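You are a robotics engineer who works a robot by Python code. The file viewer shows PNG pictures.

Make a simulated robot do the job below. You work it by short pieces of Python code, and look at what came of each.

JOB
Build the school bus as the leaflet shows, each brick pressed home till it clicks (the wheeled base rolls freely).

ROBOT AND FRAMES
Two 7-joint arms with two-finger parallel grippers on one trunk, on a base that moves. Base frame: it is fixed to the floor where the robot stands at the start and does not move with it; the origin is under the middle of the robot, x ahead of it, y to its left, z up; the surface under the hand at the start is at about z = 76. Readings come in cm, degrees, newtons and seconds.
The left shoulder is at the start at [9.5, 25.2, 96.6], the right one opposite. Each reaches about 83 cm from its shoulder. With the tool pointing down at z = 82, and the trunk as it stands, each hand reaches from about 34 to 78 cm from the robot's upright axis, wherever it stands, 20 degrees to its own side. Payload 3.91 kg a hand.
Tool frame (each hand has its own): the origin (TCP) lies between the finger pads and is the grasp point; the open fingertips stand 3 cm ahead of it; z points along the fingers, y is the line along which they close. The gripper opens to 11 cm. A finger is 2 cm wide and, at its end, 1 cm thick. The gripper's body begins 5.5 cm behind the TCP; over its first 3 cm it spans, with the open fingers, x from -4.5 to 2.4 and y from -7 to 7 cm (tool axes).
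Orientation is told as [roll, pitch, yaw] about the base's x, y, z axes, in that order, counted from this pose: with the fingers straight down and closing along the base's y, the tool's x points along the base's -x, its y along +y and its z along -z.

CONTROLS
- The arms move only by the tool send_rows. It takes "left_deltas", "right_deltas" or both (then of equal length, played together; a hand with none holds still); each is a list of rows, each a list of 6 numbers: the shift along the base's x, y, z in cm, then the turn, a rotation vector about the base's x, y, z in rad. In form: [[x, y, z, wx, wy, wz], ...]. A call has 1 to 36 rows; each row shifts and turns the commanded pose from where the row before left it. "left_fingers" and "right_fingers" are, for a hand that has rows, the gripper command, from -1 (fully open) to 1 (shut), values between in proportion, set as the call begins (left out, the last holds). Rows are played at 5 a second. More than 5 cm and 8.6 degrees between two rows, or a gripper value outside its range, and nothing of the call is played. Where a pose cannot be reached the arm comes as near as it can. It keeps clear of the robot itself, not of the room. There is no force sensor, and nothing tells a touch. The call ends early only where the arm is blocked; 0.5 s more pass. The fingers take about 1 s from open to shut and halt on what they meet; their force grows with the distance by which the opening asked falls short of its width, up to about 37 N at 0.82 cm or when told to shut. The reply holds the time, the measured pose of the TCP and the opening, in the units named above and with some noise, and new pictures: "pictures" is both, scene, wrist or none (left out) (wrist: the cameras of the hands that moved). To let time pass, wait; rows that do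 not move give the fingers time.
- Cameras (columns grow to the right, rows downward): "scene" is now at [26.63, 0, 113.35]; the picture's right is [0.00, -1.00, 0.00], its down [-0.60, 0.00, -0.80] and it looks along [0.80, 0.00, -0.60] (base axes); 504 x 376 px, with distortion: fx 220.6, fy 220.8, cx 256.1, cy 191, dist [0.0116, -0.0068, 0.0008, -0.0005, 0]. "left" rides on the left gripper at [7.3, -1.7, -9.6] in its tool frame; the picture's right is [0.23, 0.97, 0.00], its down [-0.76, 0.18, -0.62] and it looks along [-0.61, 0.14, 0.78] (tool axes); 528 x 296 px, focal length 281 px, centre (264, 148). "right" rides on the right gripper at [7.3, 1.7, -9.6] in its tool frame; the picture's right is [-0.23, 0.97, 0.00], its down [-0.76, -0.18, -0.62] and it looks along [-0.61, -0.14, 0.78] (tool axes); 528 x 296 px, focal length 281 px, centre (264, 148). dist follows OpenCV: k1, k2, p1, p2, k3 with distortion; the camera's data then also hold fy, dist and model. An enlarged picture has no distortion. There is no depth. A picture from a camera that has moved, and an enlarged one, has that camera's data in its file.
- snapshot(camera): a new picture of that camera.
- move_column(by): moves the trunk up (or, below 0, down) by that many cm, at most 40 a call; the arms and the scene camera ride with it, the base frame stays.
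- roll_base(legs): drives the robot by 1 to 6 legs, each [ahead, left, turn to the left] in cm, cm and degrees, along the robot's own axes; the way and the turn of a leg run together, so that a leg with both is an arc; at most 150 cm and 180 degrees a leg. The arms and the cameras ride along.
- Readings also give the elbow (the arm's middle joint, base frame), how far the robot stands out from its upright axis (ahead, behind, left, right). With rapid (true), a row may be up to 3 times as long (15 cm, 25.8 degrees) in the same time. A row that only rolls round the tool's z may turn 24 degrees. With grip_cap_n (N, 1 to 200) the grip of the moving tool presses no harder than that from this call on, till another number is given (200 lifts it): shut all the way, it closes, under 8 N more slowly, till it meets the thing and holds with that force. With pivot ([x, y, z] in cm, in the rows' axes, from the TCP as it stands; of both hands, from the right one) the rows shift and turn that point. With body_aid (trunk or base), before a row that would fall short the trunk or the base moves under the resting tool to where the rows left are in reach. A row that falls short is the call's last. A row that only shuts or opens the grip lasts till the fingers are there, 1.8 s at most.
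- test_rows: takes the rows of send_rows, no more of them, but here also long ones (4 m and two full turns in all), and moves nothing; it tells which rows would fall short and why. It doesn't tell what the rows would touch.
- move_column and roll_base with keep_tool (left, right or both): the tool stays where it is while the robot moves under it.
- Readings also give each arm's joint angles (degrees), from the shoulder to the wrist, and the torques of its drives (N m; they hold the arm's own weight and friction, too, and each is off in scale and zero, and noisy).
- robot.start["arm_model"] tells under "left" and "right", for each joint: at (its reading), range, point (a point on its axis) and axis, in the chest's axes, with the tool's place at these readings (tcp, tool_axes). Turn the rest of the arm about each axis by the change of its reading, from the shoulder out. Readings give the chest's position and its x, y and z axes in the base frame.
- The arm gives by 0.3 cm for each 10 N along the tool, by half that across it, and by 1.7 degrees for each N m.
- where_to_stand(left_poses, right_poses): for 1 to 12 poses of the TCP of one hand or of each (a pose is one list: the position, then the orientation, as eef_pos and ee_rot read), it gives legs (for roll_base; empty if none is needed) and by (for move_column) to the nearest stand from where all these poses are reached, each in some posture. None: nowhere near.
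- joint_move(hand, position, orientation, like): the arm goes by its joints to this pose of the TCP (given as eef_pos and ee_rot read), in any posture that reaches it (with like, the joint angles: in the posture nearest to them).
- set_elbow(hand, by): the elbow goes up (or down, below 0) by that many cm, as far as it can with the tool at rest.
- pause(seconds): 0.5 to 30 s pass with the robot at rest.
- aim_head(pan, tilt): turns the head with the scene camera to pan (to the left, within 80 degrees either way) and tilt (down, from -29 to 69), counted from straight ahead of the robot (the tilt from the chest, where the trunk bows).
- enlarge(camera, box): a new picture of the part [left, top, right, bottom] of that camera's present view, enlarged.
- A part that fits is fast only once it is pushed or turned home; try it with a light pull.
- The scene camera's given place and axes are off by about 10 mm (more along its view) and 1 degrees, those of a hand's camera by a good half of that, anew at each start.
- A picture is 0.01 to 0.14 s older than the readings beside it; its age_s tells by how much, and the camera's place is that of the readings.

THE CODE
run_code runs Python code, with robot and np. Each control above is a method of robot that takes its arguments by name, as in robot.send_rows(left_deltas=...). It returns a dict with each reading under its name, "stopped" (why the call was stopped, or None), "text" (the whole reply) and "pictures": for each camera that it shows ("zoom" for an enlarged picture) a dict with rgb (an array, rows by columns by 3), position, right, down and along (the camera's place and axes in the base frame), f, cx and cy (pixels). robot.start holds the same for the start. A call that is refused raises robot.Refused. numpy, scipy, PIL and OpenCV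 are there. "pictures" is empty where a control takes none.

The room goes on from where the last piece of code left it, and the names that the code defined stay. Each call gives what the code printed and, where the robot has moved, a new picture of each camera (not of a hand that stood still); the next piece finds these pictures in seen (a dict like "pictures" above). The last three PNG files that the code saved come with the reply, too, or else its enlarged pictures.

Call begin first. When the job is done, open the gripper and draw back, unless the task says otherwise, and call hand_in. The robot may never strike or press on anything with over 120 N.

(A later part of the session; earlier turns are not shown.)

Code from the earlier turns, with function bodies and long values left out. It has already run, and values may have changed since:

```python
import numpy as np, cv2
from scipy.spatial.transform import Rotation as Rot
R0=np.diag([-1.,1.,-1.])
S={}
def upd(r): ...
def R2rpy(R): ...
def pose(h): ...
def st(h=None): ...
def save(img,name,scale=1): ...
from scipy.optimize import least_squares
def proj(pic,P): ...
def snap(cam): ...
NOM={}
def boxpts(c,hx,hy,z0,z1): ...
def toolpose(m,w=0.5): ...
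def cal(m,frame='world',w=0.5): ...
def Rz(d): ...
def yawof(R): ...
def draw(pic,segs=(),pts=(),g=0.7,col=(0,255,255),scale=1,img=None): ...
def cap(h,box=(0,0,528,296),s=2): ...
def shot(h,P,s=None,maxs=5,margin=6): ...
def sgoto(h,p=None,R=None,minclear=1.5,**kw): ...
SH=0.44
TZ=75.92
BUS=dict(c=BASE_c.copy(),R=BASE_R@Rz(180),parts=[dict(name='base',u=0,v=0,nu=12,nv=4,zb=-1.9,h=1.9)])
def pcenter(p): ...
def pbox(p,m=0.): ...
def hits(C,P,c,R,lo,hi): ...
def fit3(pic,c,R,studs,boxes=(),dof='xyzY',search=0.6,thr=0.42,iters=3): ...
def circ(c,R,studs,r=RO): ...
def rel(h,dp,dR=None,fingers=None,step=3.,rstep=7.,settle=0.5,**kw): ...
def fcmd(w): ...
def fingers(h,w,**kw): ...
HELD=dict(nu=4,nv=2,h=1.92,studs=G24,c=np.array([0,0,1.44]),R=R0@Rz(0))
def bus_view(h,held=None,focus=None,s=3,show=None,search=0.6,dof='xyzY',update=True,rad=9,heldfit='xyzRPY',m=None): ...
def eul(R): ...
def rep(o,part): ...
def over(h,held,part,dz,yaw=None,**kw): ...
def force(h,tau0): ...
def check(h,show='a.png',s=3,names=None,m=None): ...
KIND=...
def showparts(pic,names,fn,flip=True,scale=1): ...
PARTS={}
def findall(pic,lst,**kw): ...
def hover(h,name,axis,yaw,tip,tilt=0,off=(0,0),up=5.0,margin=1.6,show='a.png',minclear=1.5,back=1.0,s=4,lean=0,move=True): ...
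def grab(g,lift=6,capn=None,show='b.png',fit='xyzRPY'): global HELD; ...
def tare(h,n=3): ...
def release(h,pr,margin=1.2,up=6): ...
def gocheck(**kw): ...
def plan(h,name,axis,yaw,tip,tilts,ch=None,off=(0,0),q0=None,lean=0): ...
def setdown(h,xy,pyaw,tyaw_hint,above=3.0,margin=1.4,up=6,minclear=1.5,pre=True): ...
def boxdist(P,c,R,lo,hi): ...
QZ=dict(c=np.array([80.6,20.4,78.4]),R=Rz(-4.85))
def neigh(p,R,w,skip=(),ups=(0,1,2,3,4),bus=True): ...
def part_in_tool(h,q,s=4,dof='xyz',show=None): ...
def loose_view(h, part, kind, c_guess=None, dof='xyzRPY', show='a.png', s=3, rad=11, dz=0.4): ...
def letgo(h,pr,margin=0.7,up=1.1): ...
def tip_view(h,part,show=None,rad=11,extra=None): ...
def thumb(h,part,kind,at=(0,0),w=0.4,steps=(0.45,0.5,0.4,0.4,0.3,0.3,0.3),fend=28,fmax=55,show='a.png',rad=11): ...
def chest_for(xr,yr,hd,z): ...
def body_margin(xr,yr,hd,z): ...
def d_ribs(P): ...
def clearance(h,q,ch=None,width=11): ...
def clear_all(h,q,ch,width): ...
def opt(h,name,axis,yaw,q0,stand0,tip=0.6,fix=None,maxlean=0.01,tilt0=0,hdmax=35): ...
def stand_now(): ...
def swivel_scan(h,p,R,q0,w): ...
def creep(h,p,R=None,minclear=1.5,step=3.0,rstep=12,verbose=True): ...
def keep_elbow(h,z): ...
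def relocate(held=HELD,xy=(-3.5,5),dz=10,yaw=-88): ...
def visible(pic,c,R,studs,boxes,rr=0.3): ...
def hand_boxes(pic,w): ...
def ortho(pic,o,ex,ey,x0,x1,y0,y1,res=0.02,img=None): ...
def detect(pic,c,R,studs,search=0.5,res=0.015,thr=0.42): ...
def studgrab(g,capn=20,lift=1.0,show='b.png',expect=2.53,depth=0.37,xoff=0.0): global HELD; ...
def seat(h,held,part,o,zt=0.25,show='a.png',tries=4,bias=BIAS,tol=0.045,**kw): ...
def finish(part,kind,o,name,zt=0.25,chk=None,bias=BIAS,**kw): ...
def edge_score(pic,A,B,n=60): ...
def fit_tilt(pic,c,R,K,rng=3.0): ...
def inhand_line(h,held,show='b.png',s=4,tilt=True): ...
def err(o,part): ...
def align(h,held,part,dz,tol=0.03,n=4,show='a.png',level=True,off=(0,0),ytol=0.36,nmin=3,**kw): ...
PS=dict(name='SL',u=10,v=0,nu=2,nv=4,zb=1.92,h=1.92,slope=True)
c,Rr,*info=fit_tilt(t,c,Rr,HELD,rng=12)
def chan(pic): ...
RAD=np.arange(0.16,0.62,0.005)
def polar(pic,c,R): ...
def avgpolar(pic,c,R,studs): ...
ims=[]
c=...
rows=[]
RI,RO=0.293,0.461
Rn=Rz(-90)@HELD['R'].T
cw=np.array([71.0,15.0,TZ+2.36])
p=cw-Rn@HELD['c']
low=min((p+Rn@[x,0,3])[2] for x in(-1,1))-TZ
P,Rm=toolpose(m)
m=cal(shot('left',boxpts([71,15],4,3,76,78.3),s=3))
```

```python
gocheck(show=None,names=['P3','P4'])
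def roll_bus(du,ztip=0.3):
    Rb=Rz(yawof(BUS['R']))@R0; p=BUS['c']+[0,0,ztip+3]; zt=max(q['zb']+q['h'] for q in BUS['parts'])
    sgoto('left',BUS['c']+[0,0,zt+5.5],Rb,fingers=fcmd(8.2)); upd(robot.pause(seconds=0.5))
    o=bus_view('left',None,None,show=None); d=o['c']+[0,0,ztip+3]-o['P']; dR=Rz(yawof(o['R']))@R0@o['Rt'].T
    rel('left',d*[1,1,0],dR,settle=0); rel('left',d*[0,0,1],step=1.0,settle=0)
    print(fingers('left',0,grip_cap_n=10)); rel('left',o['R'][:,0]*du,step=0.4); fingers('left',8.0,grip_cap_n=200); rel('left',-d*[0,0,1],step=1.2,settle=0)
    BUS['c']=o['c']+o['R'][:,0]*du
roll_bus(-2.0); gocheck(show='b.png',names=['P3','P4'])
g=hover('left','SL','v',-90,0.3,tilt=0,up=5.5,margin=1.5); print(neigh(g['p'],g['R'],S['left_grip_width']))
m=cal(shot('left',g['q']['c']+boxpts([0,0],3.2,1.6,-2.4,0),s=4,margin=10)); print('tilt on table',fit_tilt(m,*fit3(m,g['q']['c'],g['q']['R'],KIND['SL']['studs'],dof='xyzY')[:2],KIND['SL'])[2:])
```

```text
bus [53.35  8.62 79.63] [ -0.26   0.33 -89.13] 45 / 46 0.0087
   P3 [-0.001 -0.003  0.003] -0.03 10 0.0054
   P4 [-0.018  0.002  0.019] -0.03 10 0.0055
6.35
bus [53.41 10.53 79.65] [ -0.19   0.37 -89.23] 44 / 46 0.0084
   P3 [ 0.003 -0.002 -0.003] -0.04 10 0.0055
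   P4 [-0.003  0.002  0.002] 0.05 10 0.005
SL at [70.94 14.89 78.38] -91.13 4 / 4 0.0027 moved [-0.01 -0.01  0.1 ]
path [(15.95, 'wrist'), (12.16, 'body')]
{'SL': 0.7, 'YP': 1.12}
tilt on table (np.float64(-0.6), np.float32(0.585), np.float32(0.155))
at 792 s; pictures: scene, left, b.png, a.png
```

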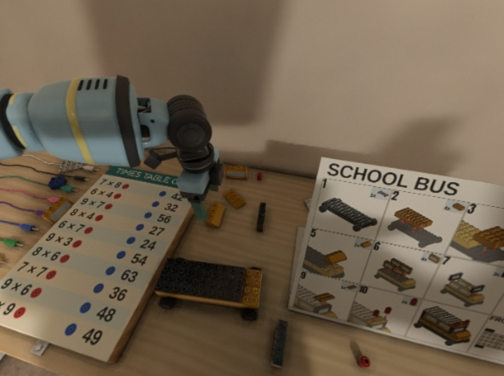

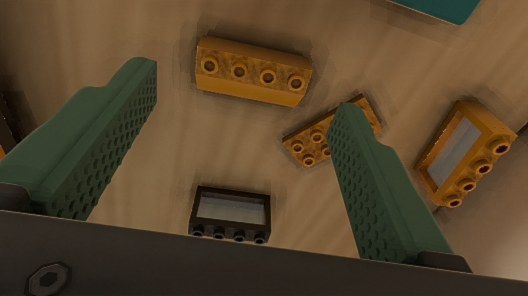

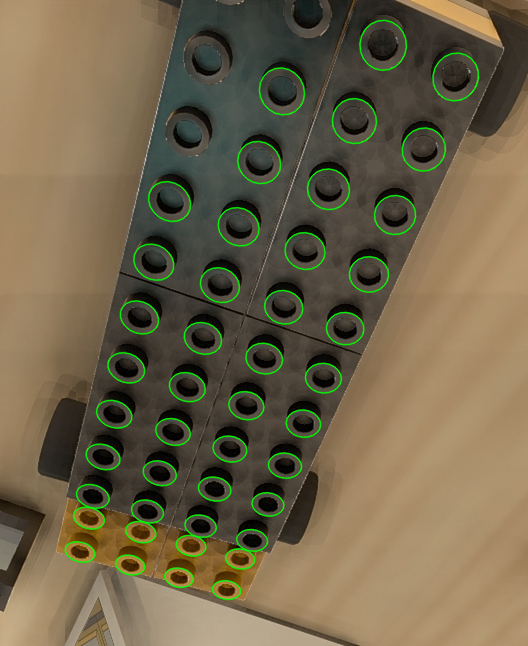

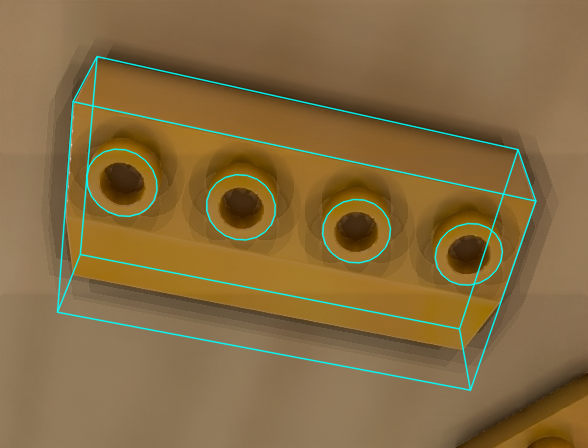

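```python
grab(g,lift=9,fit=None); inhand_line('left',HELD,show=None)
over('left',HELD,PS,2.6,yaw=-90); upd(robot.pause(seconds=0.5)); st('left')
print('slope direction:',(BUS['R'].T@pose('left')[1]@HELD['R'])[:,0].round(2))
o=align('left',HELD,PS,1.3,off=(0.3,0),tol=0.08,rad=11,heldfit=HELD['dof'])
def touch(h,held,part,o,zs=(0.7,0.45,0.25),show='a.png',**kw):
    tau=tare(h,2); zc=err(o,part)[0][2]
    for z in zs:
        rel(h,[0,0,z-zc],step=0.5); zc=z
        o=bus_view(h,held,pcenter(part),show=show,search=0.35,**kw); F=force(h,tau); print('cmd',round(zc,2),'F',F.round(1),end=' '); e,a=rep(o,part)
    return dict(zc=zc,e=e,a=a,tau=tau,o=o)
pr=touch('left',HELD,PS,o,rad=11,heldfit=HELD['dof'])
```

```text
grip 6.27 expected 6.36
inhand [-0.028  0.007  0.992] shift [-0.03  0.01  0.05] [ 0.36 -1.3  -0.09] 4 0.0037 tilt [np.float64(-1.3), np.float32(0.358), np.float32(0.016)]
left [53.51, 2.49, 87.05] [-0.6, 1.4, -89.1] w 6.27 q [125.5, 21.1, -101.5, 124.0, 89.8, -80.4, 13.4] elb [57.33, 31.8, 111.84]
t 799.7 stopped None
slope direction: [ 1.  0. -0.]
err uvz [ 0.145 -0.239  2.465] rpy [-0.49  0.04 -0.26] | bus [53.54 10.6  79.68] -89.13 5 / 5 0.0091 | held [-0.023  0.006  0.983] 4 w 6.27
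err uvz [ 0.307 -0.021  1.395] rpy [-0.42  0.05 -0.23] | bus [53.61 10.5  79.71] -89.17 4 / 4 0.002 | held [-0.026  0.006  0.987] 4 w 6.27
cmd 0.7 F [-0.5  0.4 -0.4] err uvz [ 0.317 -0.102  0.741] rpy [-0.42  0.   -0.21] | bus [53.71 10.5  79.7 ] -89.17 5 / 5 0.0064 | held [-0.025  0.006  0.983] 4 w 6.27
cmd 0.45 F [ 0.8 -0.5 -1.8] err uvz [ 0.314 -0.107  0.495] rpy [-0.45  0.03 -0.22] | bus [53.64 10.56 79.7 ] -89.18 5 / 5 0.0069 | held [-0.028  0.006  0.985] 4 w 6.27
cmd 0.25 F [ 0.1 -0.6  0.1] err uvz [ 0.308 -0.006  0.359] rpy [-0.33 -0.01 -0.19] | bus [53.55 10.53 79.64] -89.21 5 / 5 0.0059 | held [-0.028  0.007  0.984] 4 w 6.27
at 806 s; pictures: scene, left, a.png
```

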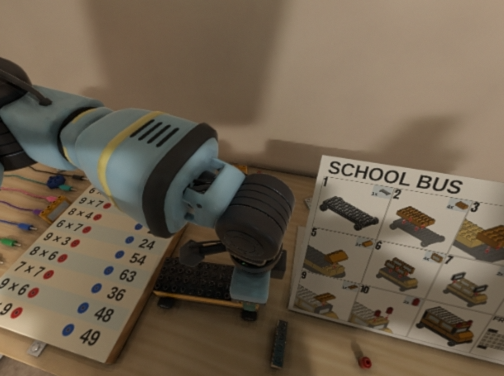

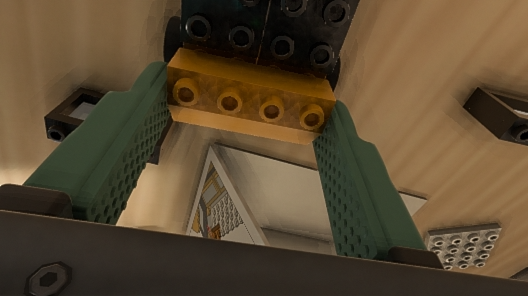

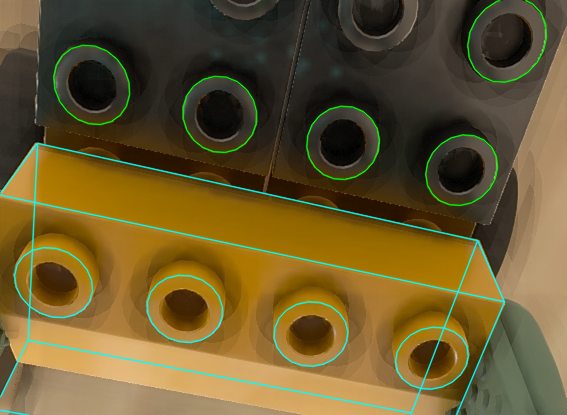

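```python
for k in range(2):
    rel('left',[0,0,-0.15]); pr['zc']-=0.15
    o=bus_view('left',HELD,pcenter(PS),show=None,search=0.35,rad=11,heldfit=HELD['dof']); print(round(pr['zc'],2),force('left',pr['tau']).round(1),end=' '); e,a=rep(o,PS)
```

```text
0.1 [ 0.1 -0.3  4.8] err uvz [ 0.308 -0.018  0.344] rpy [ 0.06 -0.09 -0.12] | bus [53.56 10.41 79.68] -89.19 5 / 5 0.0058 | held [-0.029  0.006  0.986] 4 w 6.27
-0.05 [ 0.3 -0.6  7.2] err uvz [ 0.312 -0.01   0.336] rpy [ 0.16 -0.2  -0.05] | bus [53.49 10.53 79.69] -89.27 5 / 5 0.0059 | held [-0.027  0.005  0.983] 4 w 6.27
at 808 s; pictures: scene, 2265_zoom.png, 2266_zoom.png, 2267_zoom.png
```

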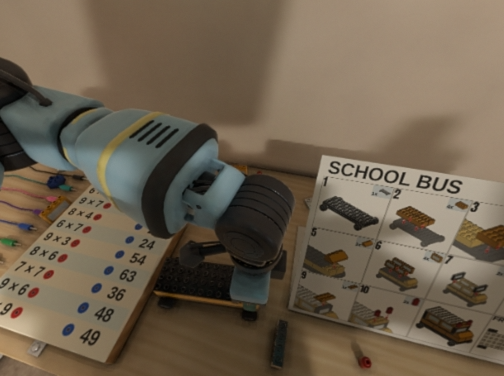

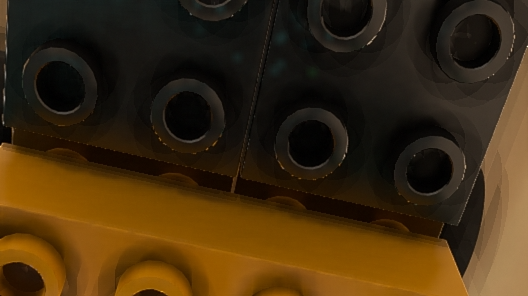

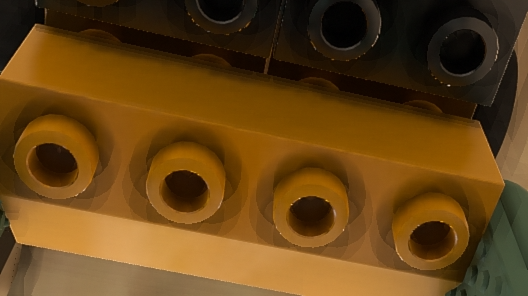

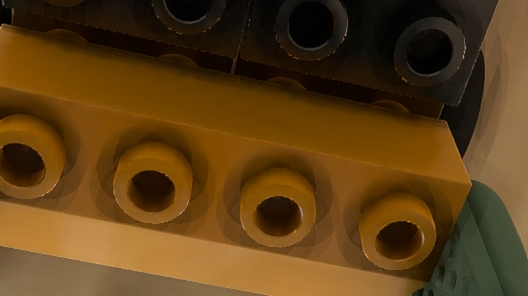

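```python
def scan_edge(pic,c,R,A,B,d,rng=0.25):
    A,B,d=map(np.array,(A,B,d)); ts=np.arange(-rng,rng,0.005); sc=np.array([edge_score(pic,c+R@(A+d*t),c+R@(B+d*t)) for t in ts])
    pk=[(round(float(ts[i]),3),round(float(sc[i]),2)) for i in range(1,len(ts)-1) if sc[i]>sc[i-1] and sc[i]>=sc[i+1] and sc[i]>0.3*sc.max()]
    return sorted(pk,key=lambda x:-x[1])[:3]
m=cal(shot('left',BUS['c']+np.array([[x,y,2.2] for x in(4.5,8) for y in(-3.3,3.3)])@BUS['R'].T,s=5))
ob=bus_view('left',HELD,pcenter(PS),search=0.35,rad=11,heldfit=HELD['dof'],m=m,show='a.png'); rep(ob,PS); w=ob['w']
zs=1.92-SH
print('plate top edge',scan_edge(w,ob['c'],ob['R'],(6.38,-3,zs+0.64),(6.38,3,zs+0.64),(1,0,0)))
print('slope bottom edge',scan_edge(w,ob['c'],ob['R'],(6.42+0.3,-3,zs+0.445),(6.42+0.3,3,zs+0.445),(1,0,0)))
print('slope top edge',scan_edge(w,ob['c'],ob['R'],(6.42+0.3,-3,zs+0.445+1.92),(6.42+0.3,3,zs+0.445+1.92),(1,0,0)))
```

```text
held fit poor 2
err uvz [ 0.306 -0.011  0.366] rpy [ 0.09 -0.11 -0.06] | bus [54.02  9.99 78.99] -89.57 5 / 5 0.0041 | held [-0.027  0.005  0.983] 2 w 6.27
plate top edge [(0.015, 0.71), (0.23, 0.63), (-0.01, 0.29)]
slope bottom edge [(-0.04, 0.63)]
slope top edge [(-0.045, 0.28), (-0.015, 0.23), (0.015, 0.14)]
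at 808 s; pictures: a.png
```

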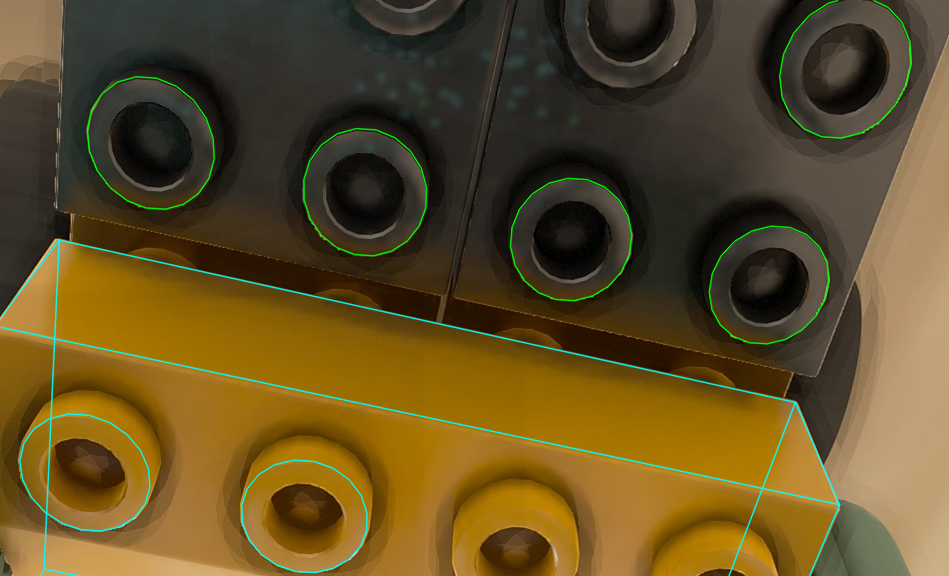

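```python
BUS['c'],BUS['R']=o['c'],o['R']
rel('left',[0,0,0.55])
o=align('left',HELD,PS,0.5,off=(0.075,-0.012),tol=0.04,rad=11,heldfit=HELD['dof'],n=5,level=False)
pr=touch('left',HELD,PS,o,zs=(0.3,0.1,-0.1),rad=11,heldfit=HELD['dof'])
```

```text
err uvz [ 0.308 -0.023  0.543] rpy [-0.39 -0.08 -0.21] | bus [53.62 10.42 79.67] -89.17 5 / 5 0.0063 | held [-0.025  0.006  0.982] 4 w 6.27
err uvz [0.145 0.023 0.548] rpy [-0.25 -0.02 -0.11] | bus [53.65 10.45 79.62] -89.24 5 / 5 0.0067 | held [-0.027  0.006  0.983] 4 w 6.27
err uvz [0.045 0.01  0.446] rpy [-0.24 -0.02 -0.07] | bus [53.62 10.51 79.72] -89.29 6 / 6 0.0059 | held [-0.027  0.006  0.984] 4 w 6.27
cmd 0.3 F [-0.   0.6 -0.4] err uvz [0.052 0.011 0.342] rpy [-0.29 -0.06 -0.07] | bus [53.7  10.48 79.66] -89.27 6 / 6 0.0071 | held [-0.027  0.006  0.984] 4 w 6.27
cmd 0.1 F [-0.  -0.5  2.5] err uvz [0.069 0.011 0.273] rpy [-0.11 -0.1   0.05] | bus [53.62 10.55 79.69] -89.26 6 / 6 0.0068 | held [-0.027  0.006  0.983] 4 w 6.27
cmd -0.1 F [0.4 0.5 9. ] err uvz [0.068 0.01  0.243] rpy [-0.15 -0.18  0.03] | bus [53.6  10.51 79.74] -89.27 6 / 6 0.0066 | held [-0.026  0.006  0.982] 4 w 6.27
at 815 s; pictures: scene, a.png
```

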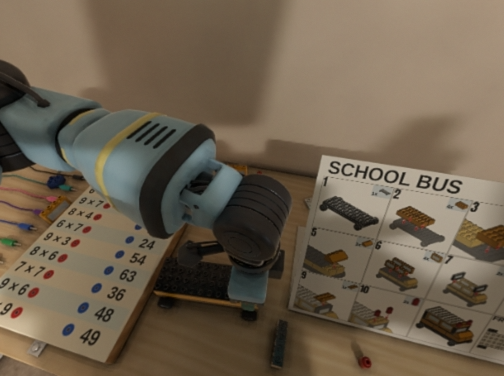

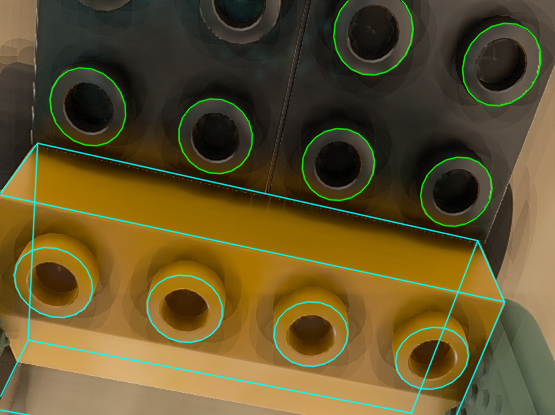

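```python
def push(h,held,part,pr,nst=8,step=0.3,fend=26,fno=None,show='a.png',**kw):
    fno=fno or 2.4*nst+7; z0=pr['e'][2]; c0=held['c'].copy(); zc=pr['zc']; tau=pr['tau']; ok=False; prev=z0
    for k in range(10):
        r=rel(h,[0,0,-step]); zc-=step
        o=bus_view(h,held,pcenter(part),show=show,search=0.35,**kw); F=force(h,tau); print('cmd',round(zc,2),'F',F.round(1),end=' '); e,a=rep(o,part)
        dropped=z0-e[2]>0.22
        if r['bad'] or np.linalg.norm(held['c']-c0)>0.12 or (F[2]>fno and not dropped) or F[2]>40: print('STOP'); break
        if dropped and F[2]>fend and abs(prev-e[2])<0.04: ok=True; break
        prev=e[2]
    return dict(ok=ok,zc=zc,e=e,tau=tau,o=o)
pr=push('left',HELD,PS,pr,rad=11,heldfit=HELD['dof'])
if pr['ok']:
    release('left',pr); BUS['parts'].append(PS); PARTS['SL']['placed']=True; gocheck(show='b.png',names=['P3','P4','SL'])
```

```text
cmd -0.4 F [-0.3 -1.  13.4] err uvz [0.069 0.019 0.219] rpy [ 0.11 -0.24  0.14] | bus [53.58 10.42 79.65] -89.31 6 / 6 0.0062 | held [-0.027  0.006  0.983] 4 w 6.27
cmd -0.7 F [ 1.3 -0.5 15. ] err uvz [ 0.06   0.006 -0.034] rpy [-0.04 -0.23  0.02] | bus [53.6  10.43 79.69] -89.26 6 / 6 0.0052 | held [-0.026  0.006  0.979] 4 w 6.27
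cmd -1.0 F [ 0.2 -0.8 20.9] err uvz [ 0.06   0.013 -0.039] rpy [ 0.29 -0.4   0.11] | bus [53.67 10.3  79.68] -89.27 6 / 6 0.0045 | held [-0.026  0.006  0.979] 4 w 6.27
cmd -1.3 F [ 2.6 -0.2 30.8] err uvz [ 0.058  0.015 -0.069] rpy [ 0.35 -0.64  0.09] | bus [53.68 10.28 79.72] -89.44 6 / 6 0.0048 | held [-0.021  0.008  0.976] 4 w 6.27
F [ 2.7 -0.2  4.3]
bus [53.5  10.56 79.67] [ -0.15   0.22 -89.4 ] 41 / 42 0.0115
   P3 [ 0.02  -0.002 -0.027] -0.03 10 0.0058
   P4 [ 0.013  0.004 -0.022] 0.03 10 0.004
   SL [0.01  0.002 0.008] 0.11 4 0.0013
at 825 s; pictures: scene, left, a.png, b.png
```

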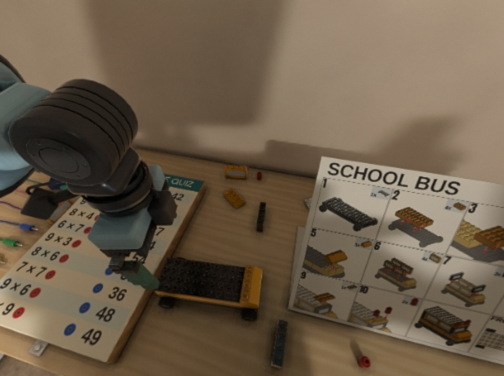

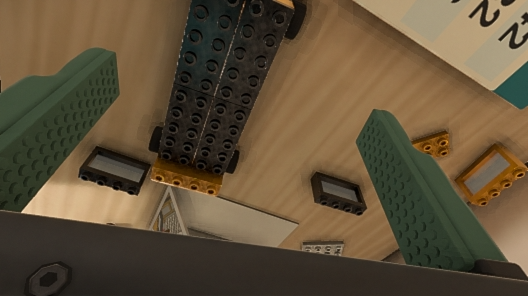

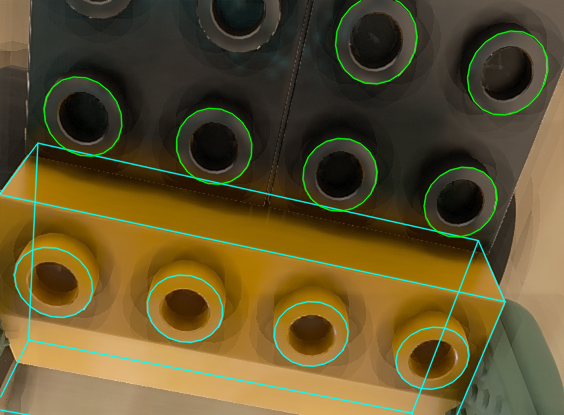

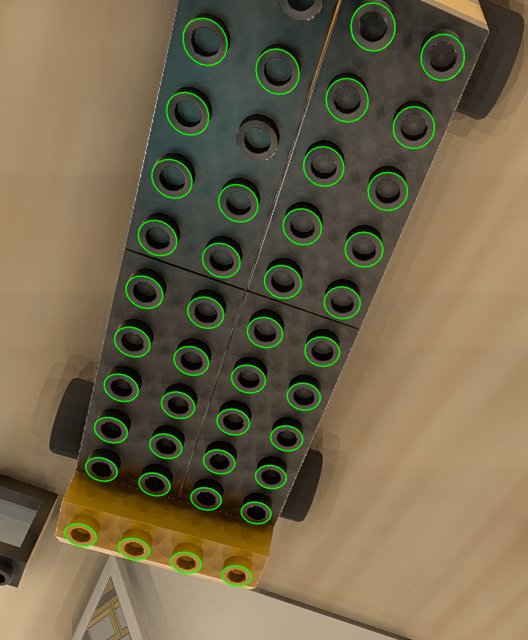

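```python
def hand_pts(w):
    P=[]
    for s in(-1,1):
        for z in np.arange(-5.5,3.01,0.25):
            th=1.0 if z>0.3 else 1.7
            for x in np.linspace(-1,1,5):
                for y in(0,th/2,th): P.append([x,s*(w/2+y),z])
    for x in np.linspace(-4.5,2.4,8):
        for y in np.linspace(-7,7,15): P.append([x,y,-5.5])
    rs=np.random.RandomState(0); d=rs.randn(80,3); d/=np.linalg.norm(d,axis=1)[:,None]
    return np.r_[P,NOM['left'][0]+[0.3,0,-0.8]+3.0*d]
def neigh(p,R,w,skip=(),ups=(0,1,2,3,4),bus=True):
    out={}
    P=np.concatenate([p+[0,0,u]+hand_pts(w)@R.T for u in ups])
    for n,q in PARTS.items():
        if n in skip or q.get('placed'): continue
        K=KIND[q['kind']]; out[n]=boxdist(P,q['c'],q['R'],(-K['nu']*.8,-K['nv']*.8,-SH-K['h']),(K['nu']*.8,K['nv']*.8,0))
    out['quiz']=boxdist(P,QZ['c'],QZ['R'],(-42.5,0,-3),(0,29,0))
    if bus:
        for q in BUS['parts']:
            lo,hi=pbox(q); out['bus '+q['name']]=boxdist(P,BUS['c'],BUS['R'],lo,hi+[0,0,SH])
        out['wheels']=min(boxdist(P,BUS['c'],BUS['R'],(s*8-1.6,-4.9,-3.7),(s*8+1.6,4.9,-.5)) for s in(-1,1))
    return {k:round(float(v),2) for k,v in sorted(out.items(),key=lambda kv:kv[1])[:5] if v<3}
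plan('left','WY1','u',3,1.9,(-14,-18,-22))
sgoto('left',[74,14,93],[0,-12,0])
g=hover('left','WY1','u',3,1.9,tilt=-20,up=4.5,margin=1.4); print(neigh(g['p'],g['R'],S['left_grip_width']))
```

```text
WY1 u -14 [85.1 12.4 81. ] [  0. -14.   3.] [107.  21. -84.  65.  67. -76.  50.] e 0.0 [(17.25, 'wrist'), (1.61, 'body')]
WY1 u -18 [84.9 12.4 81. ] [ -0. -18.   3.] [105.  23. -83.  70.  63. -75.  53.] e 0.0 [(16.42, 'wrist'), (2.29, 'body')]
WY1 u -22 [84.7 12.4 81. ] [  0. -22.   3.] [104.  24. -82.  75.  57. -74.  56.] e 0.0 [(15.69, 'wrist'), (2.98, 'body')]
WY1 at [85.81 12.73 80.28] 93.05 4 / 4 0.0011 moved [0.14 0.33 0.08]
path [(15.53, 'wrist'), (2.53, 'body')]
{'WY1': 0.68, 'R2': 1.4}
at 830 s; pictures: scene, left, a.png
```

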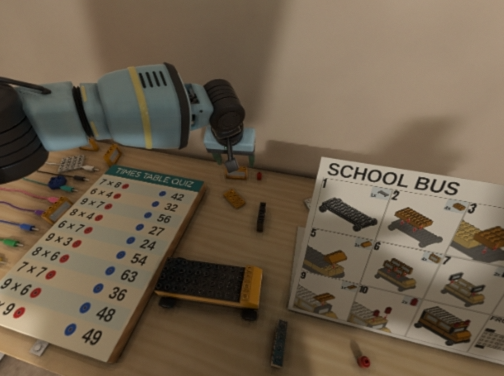

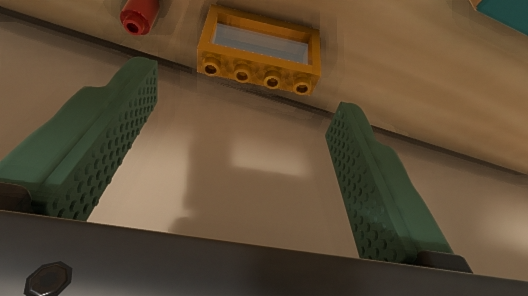

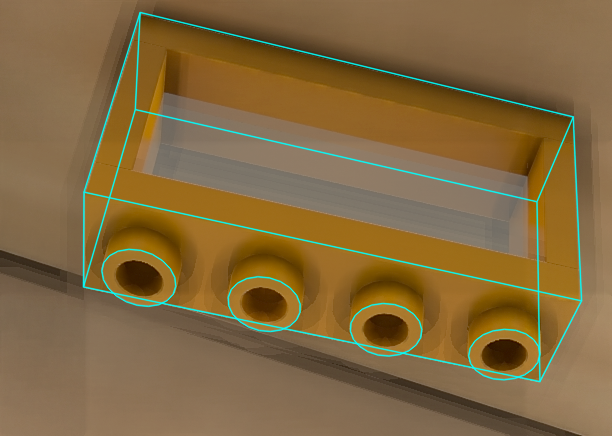

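```python
grab(g,lift=4.5,fit=None); inhand_line('left',HELD,show='b.png')
sgoto('left',[76,14,88],None)
setdown('left',(69.0,13.5),0,-90,up=6.5)
sgoto('left',[68,13.5,89],[0,0,-45])
g=hover('left','WY1','v',0,2.3,up=4,margin=1.3,back=0.8); print(neigh(g['p'],g['R'],S['left_grip_width']))
```

```text
grip 6.29 expected 6.36
inhand [-0.711  0.002  1.122] shift [-0.17  0.    0.1 ] [ 0.25 -0.27  0.06] 4 0.0102 tilt [np.float64(0.25), np.float32(0.686), np.float32(0.015)]
setdown F [2.5 0.5 2.1]
WY1 at [69.19 13.59 80.24] -0.02 4 / 4 0.0024 moved [0.19 0.09 0.04]
path [(12.66, 'body'), (15.78, 'wrist')]
{'WY1': 0.61}
at 848 s; pictures: scene, left, b.png, a.png
```

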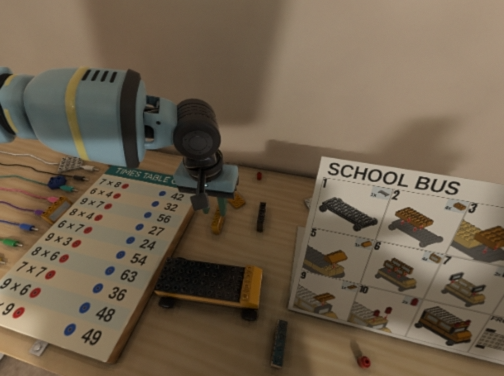

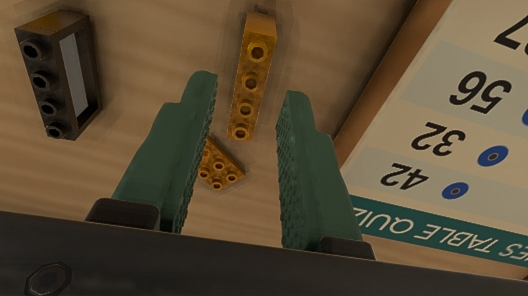

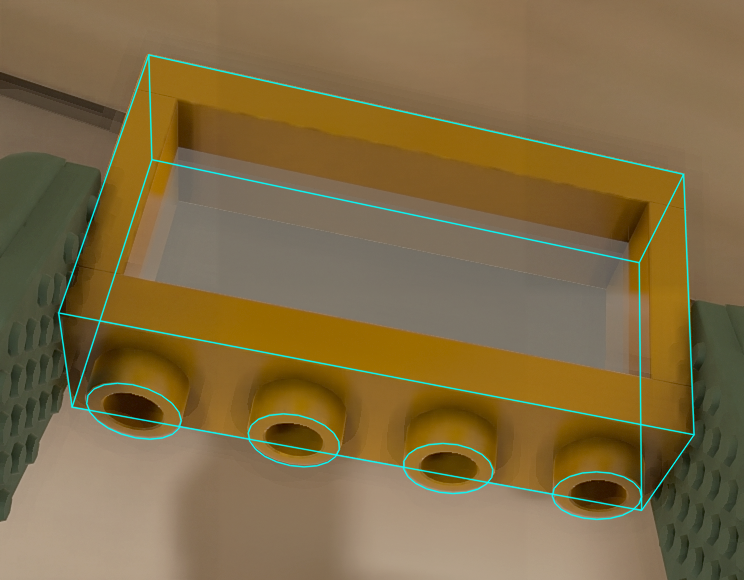

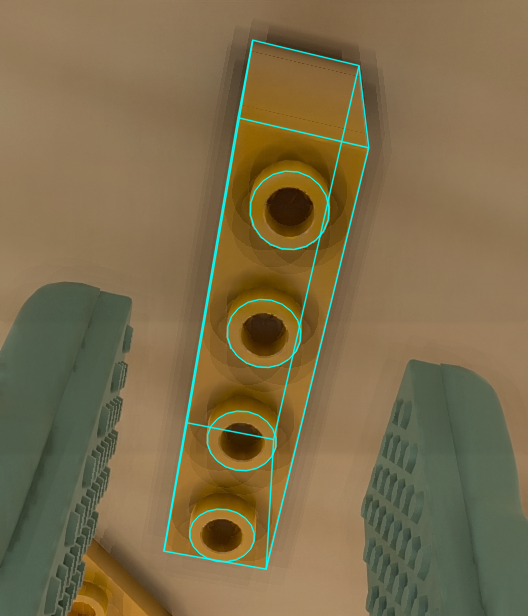

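```python
def box_edges(K,c,R,C):
    hx,hy=K['nu']*.8-.015,K['nv']*.8-.015; z1,z0=-SH,-SH-K['h']; o=R.T@(C-c)
    fv={('x',1):o[0]>hx+.3,('x',-1):o[0]<-hx-.3,('y',1):o[1]>hy+.3,('y',-1):o[1]<-hy-.3}; E=[]
    for s in(-1,1):
        E.append(((-hx,s*hy,z1),(hx,s*hy,z1))); E.append(((s*hx,-hy,z1),(s*hx,hy,z1)))
        if fv['y',s]: E.append(((-hx,s*hy,z0),(hx,s*hy,z0)))
        if fv['x',s]: E.append(((s*hx,-hy,z0),(s*hx,hy,z0)))
        for t in(-1,1):
            if fv['x',s] or fv['y',t]: E.append(((s*hx,t*hy,z0),(s*hx,t*hy,z1)))
    return [np.array(e,float) for e in E]
def fit_full(pic,c,R,K,boxes,rng=0.18,show=None,dof='xyzRPY'):
    c,R,i=fit3(pic,c,R,K['studs'],boxes,dof='xyzY',search=0.5,thr=0.35); I=i['I']; sel=[j for j,k in enumerate('xyzRPY') if k in dof]
    if '_C' not in pic: edge_score(pic,c,c+[1,0,0])
    Cimg=pic['_C']; H,W=Cimg.shape[:2]; sc=pic['f']/np.linalg.norm(c-pic['position'])
    for it in range(3):
        d=detect(pic,c,R,K['studs'][I],0.2,thr=0.35); SI,SU=np.array(I)[d[0]],d[1]; obs=[]
        stb=[(c,R,s-[RO,RO,SH],s+[RO,RO,0]) for s in K['studs']]
        for e in box_edges(K,c,R,pic['position']):
            n=max(2,int(np.linalg.norm(e[1]-e[0])/0.8))
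            for j in range(n):
                L=e[0]+(e[1]-e[0])*np.linspace((j+.12)/n,(j+.88)/n,14)[:,None]; P=c+L@R.T
                Pq=P+(pic['position']-P)*0.01
                if any(hits(pic['position'],Pq,*b).any() for b in list(boxes)+stb): continue
                uv=proj(pic,P)-0.5; t=uv[-1]-uv[0]
                if np.linalg.norm(t)<6 or (uv<4).any() or (uv>[W-5,H-5]).any(): continue
                t/=np.linalg.norm(t); nr=np.array([-t[1],t[0]]); r_=(rng if it==0 else 0.07)*sc; offs=np.arange(-r_,r_,0.25)
                U=uv[None]+offs[:,None,None]*nr; f=lambda U:cv2.remap(Cimg,U[...,0].astype(np.float32),U[...,1].astype(np.float32),cv2.INTER_LINEAR)
                g_=np.linalg.norm((f(U+nr)-f(U-nr)).mean(1),axis=1); k=(g_*np.exp(-.5*(offs/r_)**2)).argmax()
                if g_[k]>0.08 and 0<k<len(offs)-1: obs.append((L.mean(0),nr,(proj(pic,c+R@L.mean(0))[0]@nr)+offs[k]))
        def ap(x):
            y=np.zeros(6); y[sel]=x; return c+R@y[:3],R@Rot.from_rotvec(y[3:]).as_matrix()
        Lm=np.array([o[0] for o in obs]); Nr=np.array([o[1] for o in obs]); Dd=np.array([o[2] for o in obs])
        def f(x):
            cc,RR=ap(x); return np.r_[2*(proj(pic,cc+K['studs'][SI]@RR.T)-SU).ravel()/sc,((proj(pic,cc+Lm@RR.T)*Nr).sum(1)-Dd)/sc,x*1e-2]
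        s=least_squares(f,np.zeros(len(sel)),loss='cauchy',f_scale=0.05 if it==0 else 0.015); c,R=ap(s.x)
    re=np.abs(s.fun[2*len(SI):2*len(SI)+len(obs)])
    if show: save(draw(pic,[c+e@R.T for e in box_edges(K,c,R,pic['position'])]+circ(c,R,K['studs'][SI]),pts=c+Lm[re<0.02]@R.T),show)
    return c,R,dict(n=len(SI),ne=int((re<0.02).sum()),no=len(obs),rs=round(float(np.sqrt((s.fun[:2*len(SI)]**2).mean())/2),4))
def inhand_full(h,held,show='b.png',s=4):
    p,R=pose(h); P=p+(held['c']+boxpts([0,0],held['nu']*.8,held['nv']*.8,-SH-held['h'],0)@held['R'].T)@R.T
    t=cal(shot(h,P,s=s,margin=10),'tool'); c,Rr,i=fit_full(t,held['c'],held['R'],held,hand_boxes(t,S[h+'_grip_width']),show=show)
    print('inhand full',c.round(3),'shift',(c-held['c']).round(2),eul(held['R'].T@Rr).round(2),i); held['c'],held['R']=c,Rr
m=cal(shot('left',g['q']['c']+boxpts([0,0],3.2,0.8,-4.3,0),s=4,margin=10)); c,R,i=fit_full(m,g['q']['c'],g['q']['R'],KIND['WIN'],hand_boxes(m,2.9),show='c.png'); print('on table',c.round(3),eul(R).round(2),i)
grab(g,lift=3,fit=None); inhand_full('left',HELD)
```

```text
on table [69.229 13.589 80.188] [-0.11  0.1  -0.04] {'n': 4, 'ne': 20, 'no': 26, 'rs': 0.0066}
grip 1.42 expected 1.56
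inhand full [-0.002  0.015  1.269] shift [-0.    0.02  0.25] [-0.19 -0.75 -0.92] {'n': 4, 'ne': 16, 'no': 18, 'rs': 0.0086}
at 852 s; pictures: scene, left, c.png, b.png
```

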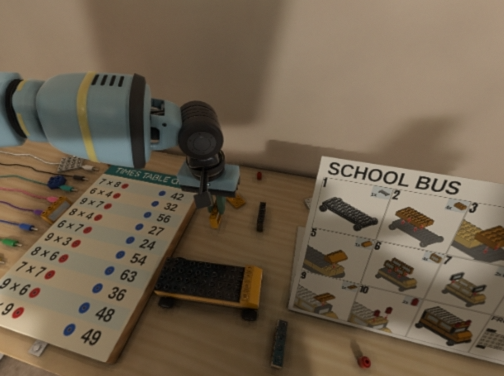

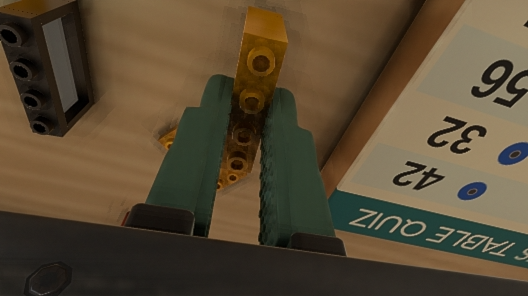

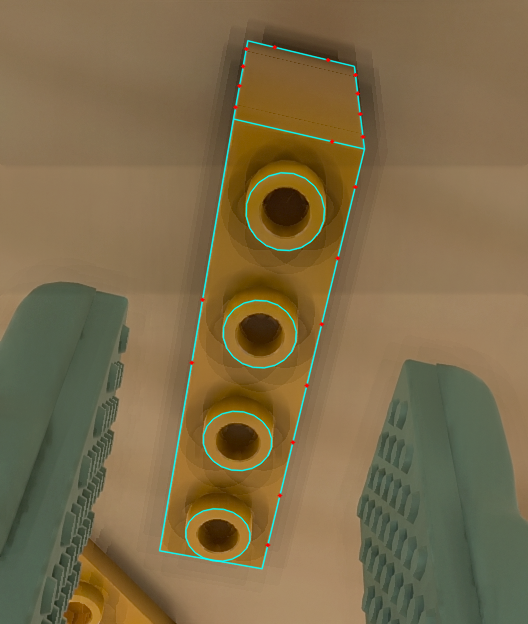

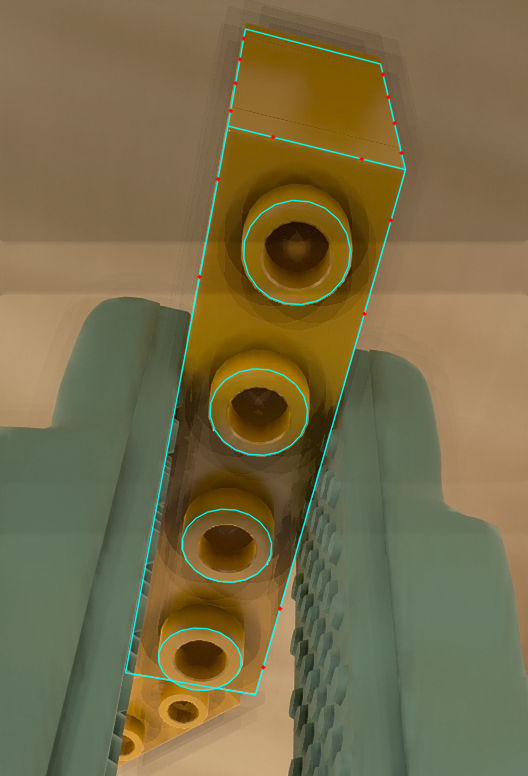

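```python
p,R=pose('left'); P=p+(HELD['c']+boxpts([0,0],3.2,.8,-4.3,0)@HELD['R'].T)@R.T
tw=cal(shot('left',P,s=5,margin=10),'tool'); hb=hand_boxes(tw,1.42)
Rlev=R0@Rz(yawof(R0@HELD['R']))
for dof in('xyzY','xyzRY','xyzRPY'):
    c,Rr,i=fit_full(tw,np.array([0,0,1.1]),Rlev,KIND['WIN'],hb,dof=dof,show='a.png' if dof=='xyzRY' else None); d=detect(tw,c,Rr,KIND['WIN']['studs'],0.2,thr=0.3)
    res=(d[1]-proj(tw,c+KIND['WIN']['studs'][d[0]]@Rr.T))/tw['f']*11
    print(dof,c.round(3),eul(Rlev.T@Rr).round(2),i,res.round(3).tolist(),d[2].round(2))
    sx=np.sign((Rr.T@(tw['position']-c))[0])
    print('   near top',scan_edge(tw,c,Rr,(sx*3.185,-.7,-SH),(sx*3.185,.7,-SH),(sx,0,0)),'near bottom',scan_edge(tw,c,Rr,(sx*3.185,-.7,-4.28),(sx*3.185,.7,-4.28),(sx,0,0)),'far top',scan_edge(tw,c,Rr,(-sx*3.185,-.75,-SH),(-sx*3.185,-.4,-SH),(sx,0,0)))
```

```text
xyzY [-0.003  0.013  1.283] [0.   0.   0.09] {'n': 4, 'ne': 16, 'no': 18, 'rs': 0.0175} [[0.006, -0.012], [0.004, -0.001], [-0.002, 0.036], [0.0, 0.029]] [0.71 0.63 0.73 0.79]
   near top [(-0.005, 0.3), (0.155, 0.16), (-0.04, 0.14)] near bottom [(0.01, 0.65)] far top [(-0.035, 0.54), (-0.065, 0.36)]
xyzRY [-0.008  0.016  1.292] [-0.35 -0.    0.01] {'n': 4, 'ne': 18, 'no': 18, 'rs': 0.0184} [[0.001, -0.014], [0.001, -0.0], [-0.004, 0.037], [0.001, 0.032]] [0.7  0.62 0.73 0.79]
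   near top [(-0.005, 0.32), (0.16, 0.19), (0.175, 0.15)] near bottom [(0.015, 0.64)] far top [(-0.035, 0.54), (-0.07, 0.35)]
xyzRPY [0.    0.015 1.265] [-0.2  -0.73  0.03] {'n': 4, 'ne': 16, 'no': 18, 'rs': 0.0084} [[-0.0, -0.004], [0.001, -0.003], [-0.002, 0.022], [0.004, 0.003]] [0.71 0.64 0.73 0.79]
   near top [(-0.01, 0.31), (0.155, 0.16), (-0.045, 0.14)] near bottom [(0.055, 0.65)] far top [(0.025, 0.54), (-0.01, 0.35)]
at 852 s; pictures: a.png
```

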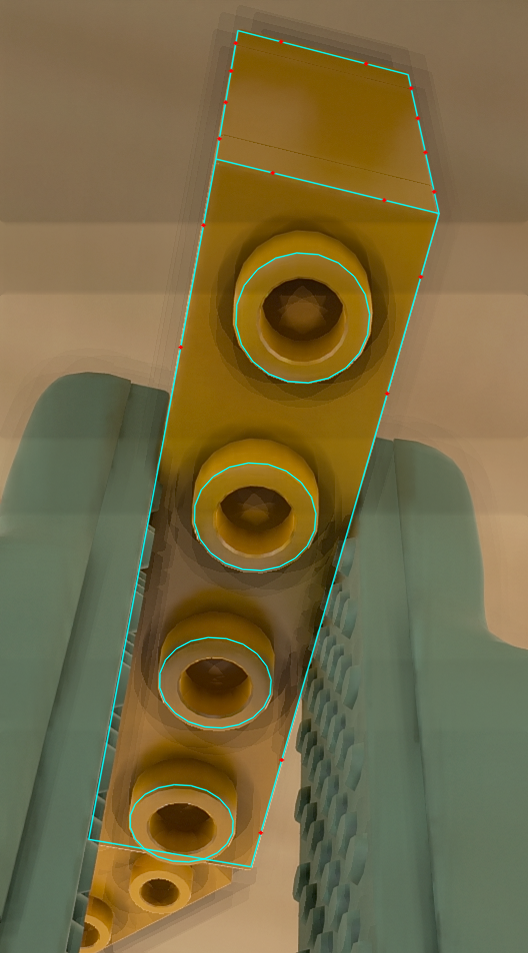

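```python
def inhand_win(h,held,show='b.png',s=4,pitch=0):
    p,R=pose(h); P=p+(held['c']+boxpts([0,0],held['nu']*.8,held['nv']*.8,-SH-held['h'],0)@held['R'].T)@R.T
    t=cal(shot(h,P,s=s,margin=10),'tool'); c,Rr,i=fit_full(t,held['c'],held['R'],held,hand_boxes(t,S[h+'_grip_width']),show=show,dof='xyzRY')
    sx=np.sign((Rr.T@(t['position']-c))[0]); eb=scan_edge(t,c,Rr,(sx*3.185,-.7,-4.28),(sx*3.185,.7,-4.28),(sx,0,0))
    print('inhand win',c.round(3),'shift',(c-held['c']).round(2),eul(held['R'].T@Rr).round(2),i,'bottom edge',eb[:2])
    if eb and abs(eb[0][0])<0.12: c=c+Rr[:,0]*sx*eb[0][0]
    held['c'],held['R']=c,Rr
def rep(o,part):
    e,a=err(o,part); print('err',e.round(3),'rpy',a.round(2),'| bus',o['c'].round(2),round(yawof(o['R']),2),o['i']['n'],'/',o['i']['nv'],o['i']['rms'],'| held',(o['Rt'].T@(o['hc']-o['P'])).round(2),o['ih']['n'] if 'ih' in o else '')
    return e,a
HELD['c'],HELD['R']=np.array([0,0,1.2]),Rlev; inhand_win('left',HELD,show=None)
WA=dict(name='WA',u=1,v=3,nu=4,nv=1,zb=2.56,h=3.84); WB=dict(WA,name='WB',u=5); WC=dict(WA,name='WC',v=0); WD=dict(WA,name='WD',u=5,v=0)
rel('left',[0,0,6.5],step=1.5)
over('left',HELD,WA,2.5,yaw=-90); upd(robot.pause(seconds=0.5)); st('left')
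o=align('left',HELD,WA,0.75,off=(0,0),tol=0.04,rad=11,heldfit=None,n=5)
pr=touch('left',HELD,WA,o,zs=(0.5,0.3,0.15),rad=11,heldfit=None)
```

```text
inhand win [-0.012  0.016  1.301] shift [-0.01  0.02  0.1 ] [-0.33 -0.    0.  ] {'n': 4, 'ne': 18, 'no': 18, 'rs': 0.0199} bottom edge [(0.01, 0.69)]
left [55.75, 15.47, 89.94] [0.6, -0.4, -88.4] w 1.42 q [135.3, 47.0, -107.6, 133.1, 92.7, -78.0, -3.8] elb [49.62, 45.25, 115.39]
t 857.6 stopped None
err [-0.017 -0.03   2.617] rpy [ 0.25 -0.38 -0.02] | bus [53.45 10.53 79.65] -89.33 9 / 12 0.0144 | held [-0.    0.02  1.3 ] 
err [-0.044  0.079  0.766] rpy [ 0.24 -0.37  0.03] | bus [53.39 10.51 79.62] -89.32 11 / 12 0.0147 | held [-0.    0.02  1.3 ] 
err [0.029 0.035 0.766] rpy [ 0.26 -0.37 -0.01] | bus [53.47 10.51 79.61] -89.3 12 / 12 0.0137 | held [-0.    0.02  1.3 ] 
cmd 0.5 F [-0.6  0.3  0.5] err [0.023 0.036 0.461] rpy [ 0.22 -0.35 -0.02] | bus [53.41 10.62 79.61] -89.33 12 / 12 0.014 | held [-0.    0.02  1.3 ] 
cmd 0.3 F [-0.3  0.6  1.4] err [0.055 0.012 0.272] rpy [ 0.24 -0.39  0.03] | bus [53.54 10.49 79.61] -89.37 12 / 12 0.0121 | held [-0.    0.02  1.3 ] 
cmd 0.15 F [0.4 0.3 1.8] err [0.055 0.011 0.25 ] rpy [ 0.24 -0.34 -0.02] | bus [53.42 10.51 79.63] -89.35 12 / 12 0.0132 | held [-0.    0.02  1.3 ]
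at 864 s; pictures: scene, left, a.png
```

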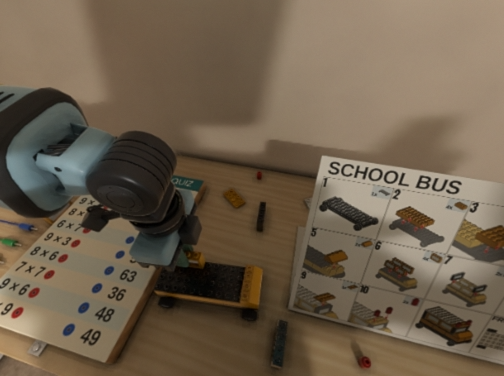

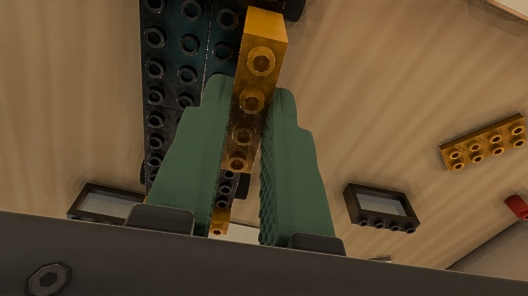

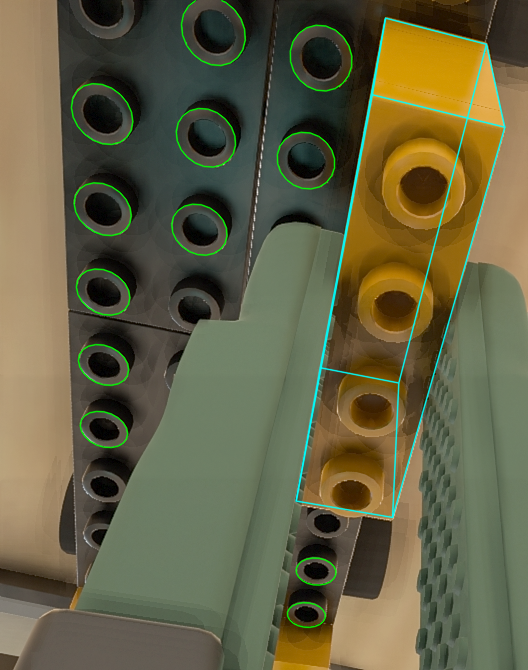

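```python
pr=push('left',HELD,WA,pr,nst=4,step=0.25,fend=17,rad=11,heldfit=None)
h0=dict(HELD); inhand_win('left',h0,show=None)
```

```text
cmd -0.1 F [-1.1 -0.2  8.6] err [0.057 0.01  0.184] rpy [ 0.33 -0.39 -0.01] | bus [53.53 10.4  79.65] -89.41 12 / 12 0.0134 | held [-0.    0.02  1.3 ] 
cmd -0.35 F [-0.7  0.2 10.7] err [ 0.053  0.014 -0.075] rpy [ 0.34 -0.34  0.02] | bus [53.42 10.43 79.61] -89.4 13 / 13 0.0133 | held [-0.    0.02  1.3 ] 
cmd -0.6 F [-0.8  0.5 13.5] err [ 0.051  0.017 -0.081] rpy [ 0.37 -0.15 -0.04] | bus [53.34 10.48 79.59] -89.37 13 / 13 0.0133 | held [-0.    0.02  1.3 ] 
cmd -0.85 F [-0.9 -0.2 20.2] err [ 0.051  0.016 -0.082] rpy [ 0.38 -0.15 -0.02] | bus [53.34 10.47 79.59] -89.38 13 / 13 0.0162 | held [-0.    0.02  1.3 ] 
inhand win [0.043 0.009 1.2  ] shift [ 0.04 -0.01 -0.1 ] [-0.05  0.    0.14] {'n': 4, 'ne': 17, 'no': 18, 'rs': 0.0121} bottom edge [(-0.005, 0.86), (-0.065, 0.26)]
at 868 s; pictures: scene, left, a.png
```

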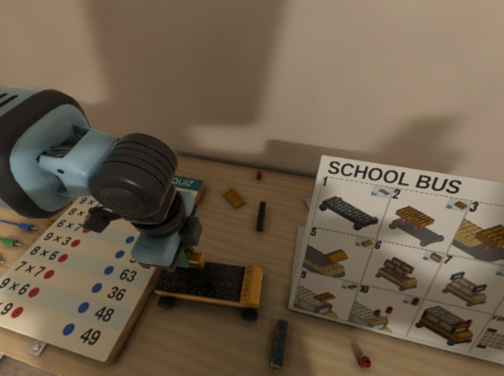

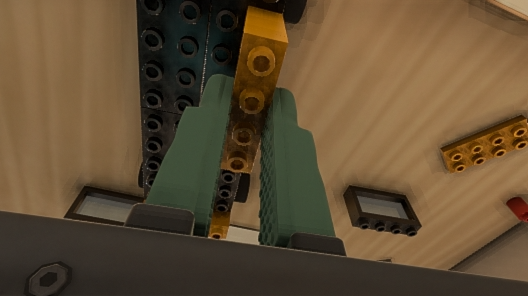

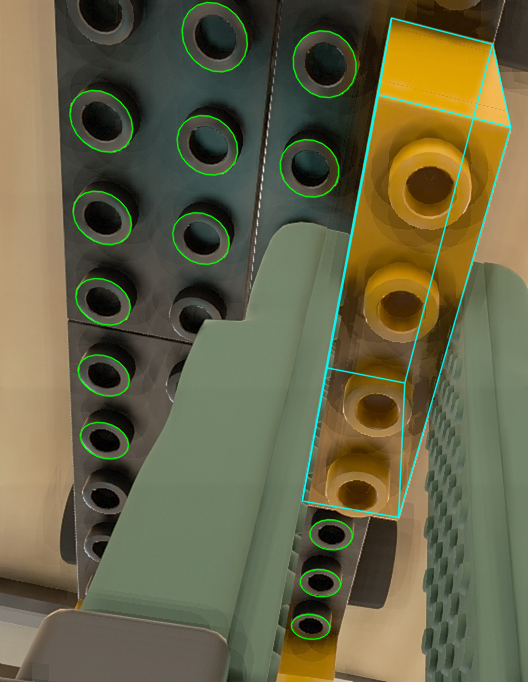

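```python
release('left',pr,margin=1.0,up=5); BUS['parts'].append(WA); PARTS['WY1']['placed']=True
def gocheck(**kw):
    zt=max(p['zb']+p['h'] for p in BUS['parts'])
    sgoto('left',[BUS['c'][0]+0.8,BUS['c'][1]+8.5,BUS['c'][2]+8.5+zt],[0,0,-80],fingers=-1); upd(robot.pause(seconds=0.5)); return check('left',**kw)
sgoto('left',[56,18,96],None); gocheck(show='b.png')
sgoto('left',[62,14,102],[0,0,-45])
r=upd(robot.roll_base(legs=[[-5,0,0],[0,26,0],[0,0,-10]])); print(S['robot x, y, heading'],r['stopped'],[l for l in r['text'].split('\n') if 'short' in l or 'bump' in l]); st('left')
Rb7=cap('right'); save(Rb7['rgb'][::-1,::-1],'a.png'); st('right')
```

```text
F [-0.7  0.7  7.1]
bus [53.34 10.64 79.59] [  0.19   0.18 -89.45] 38 / 42 0.0118
   P1 [-0.003  0.005  0.006] -0.04 7 0.0087
   P2 [-0.009 -0.003  0.017] -0.15 5 0.0064
   P3 [ 0.033 -0.005 -0.034] -0.09 10 0.0052
   P4 [ 0.018  0.008 -0.039] -0.03 8 0.0043
   SL [ 0.039  0.006 -0.018] 0.36 4 0.0015
   WA [-0.01  -0.009  0.02 ] 0.06 4 0.0014
[12.98, 7.79, -0.2] stopped in leg 2: the robot was blocked (the scanner: something stands in the base's way); the commanded pose is now the measured one []
left [56.66, 23.82, 102.0] [-0.1, 0.3, -45.0] w 11.0 q [148.2, 40.5, -102.3, 115.3, 111.9, -87.2, 27.2] elb [44.75, 51.85, 121.77]
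t 881.5 stopped stopped in leg 2: the robot was blocked (the scanner: something stands in the base's way); the commanded pose is now the measured one
right [29.28, -36.21, 108.13] [0.2, 0.1, 149.9] w 10.97 q [96.8, 137.8, -36.5, 140.5, -50.3, 98.3, 43.8] elb [-0.58, -41.5, 120.78]
t 881.5 stopped stopped in leg 2: the robot was blocked (the scanner: something stands in the base's way); the commanded pose is now the measured one
at 882 s; pictures: scene, right, left, b.png, a.png
```

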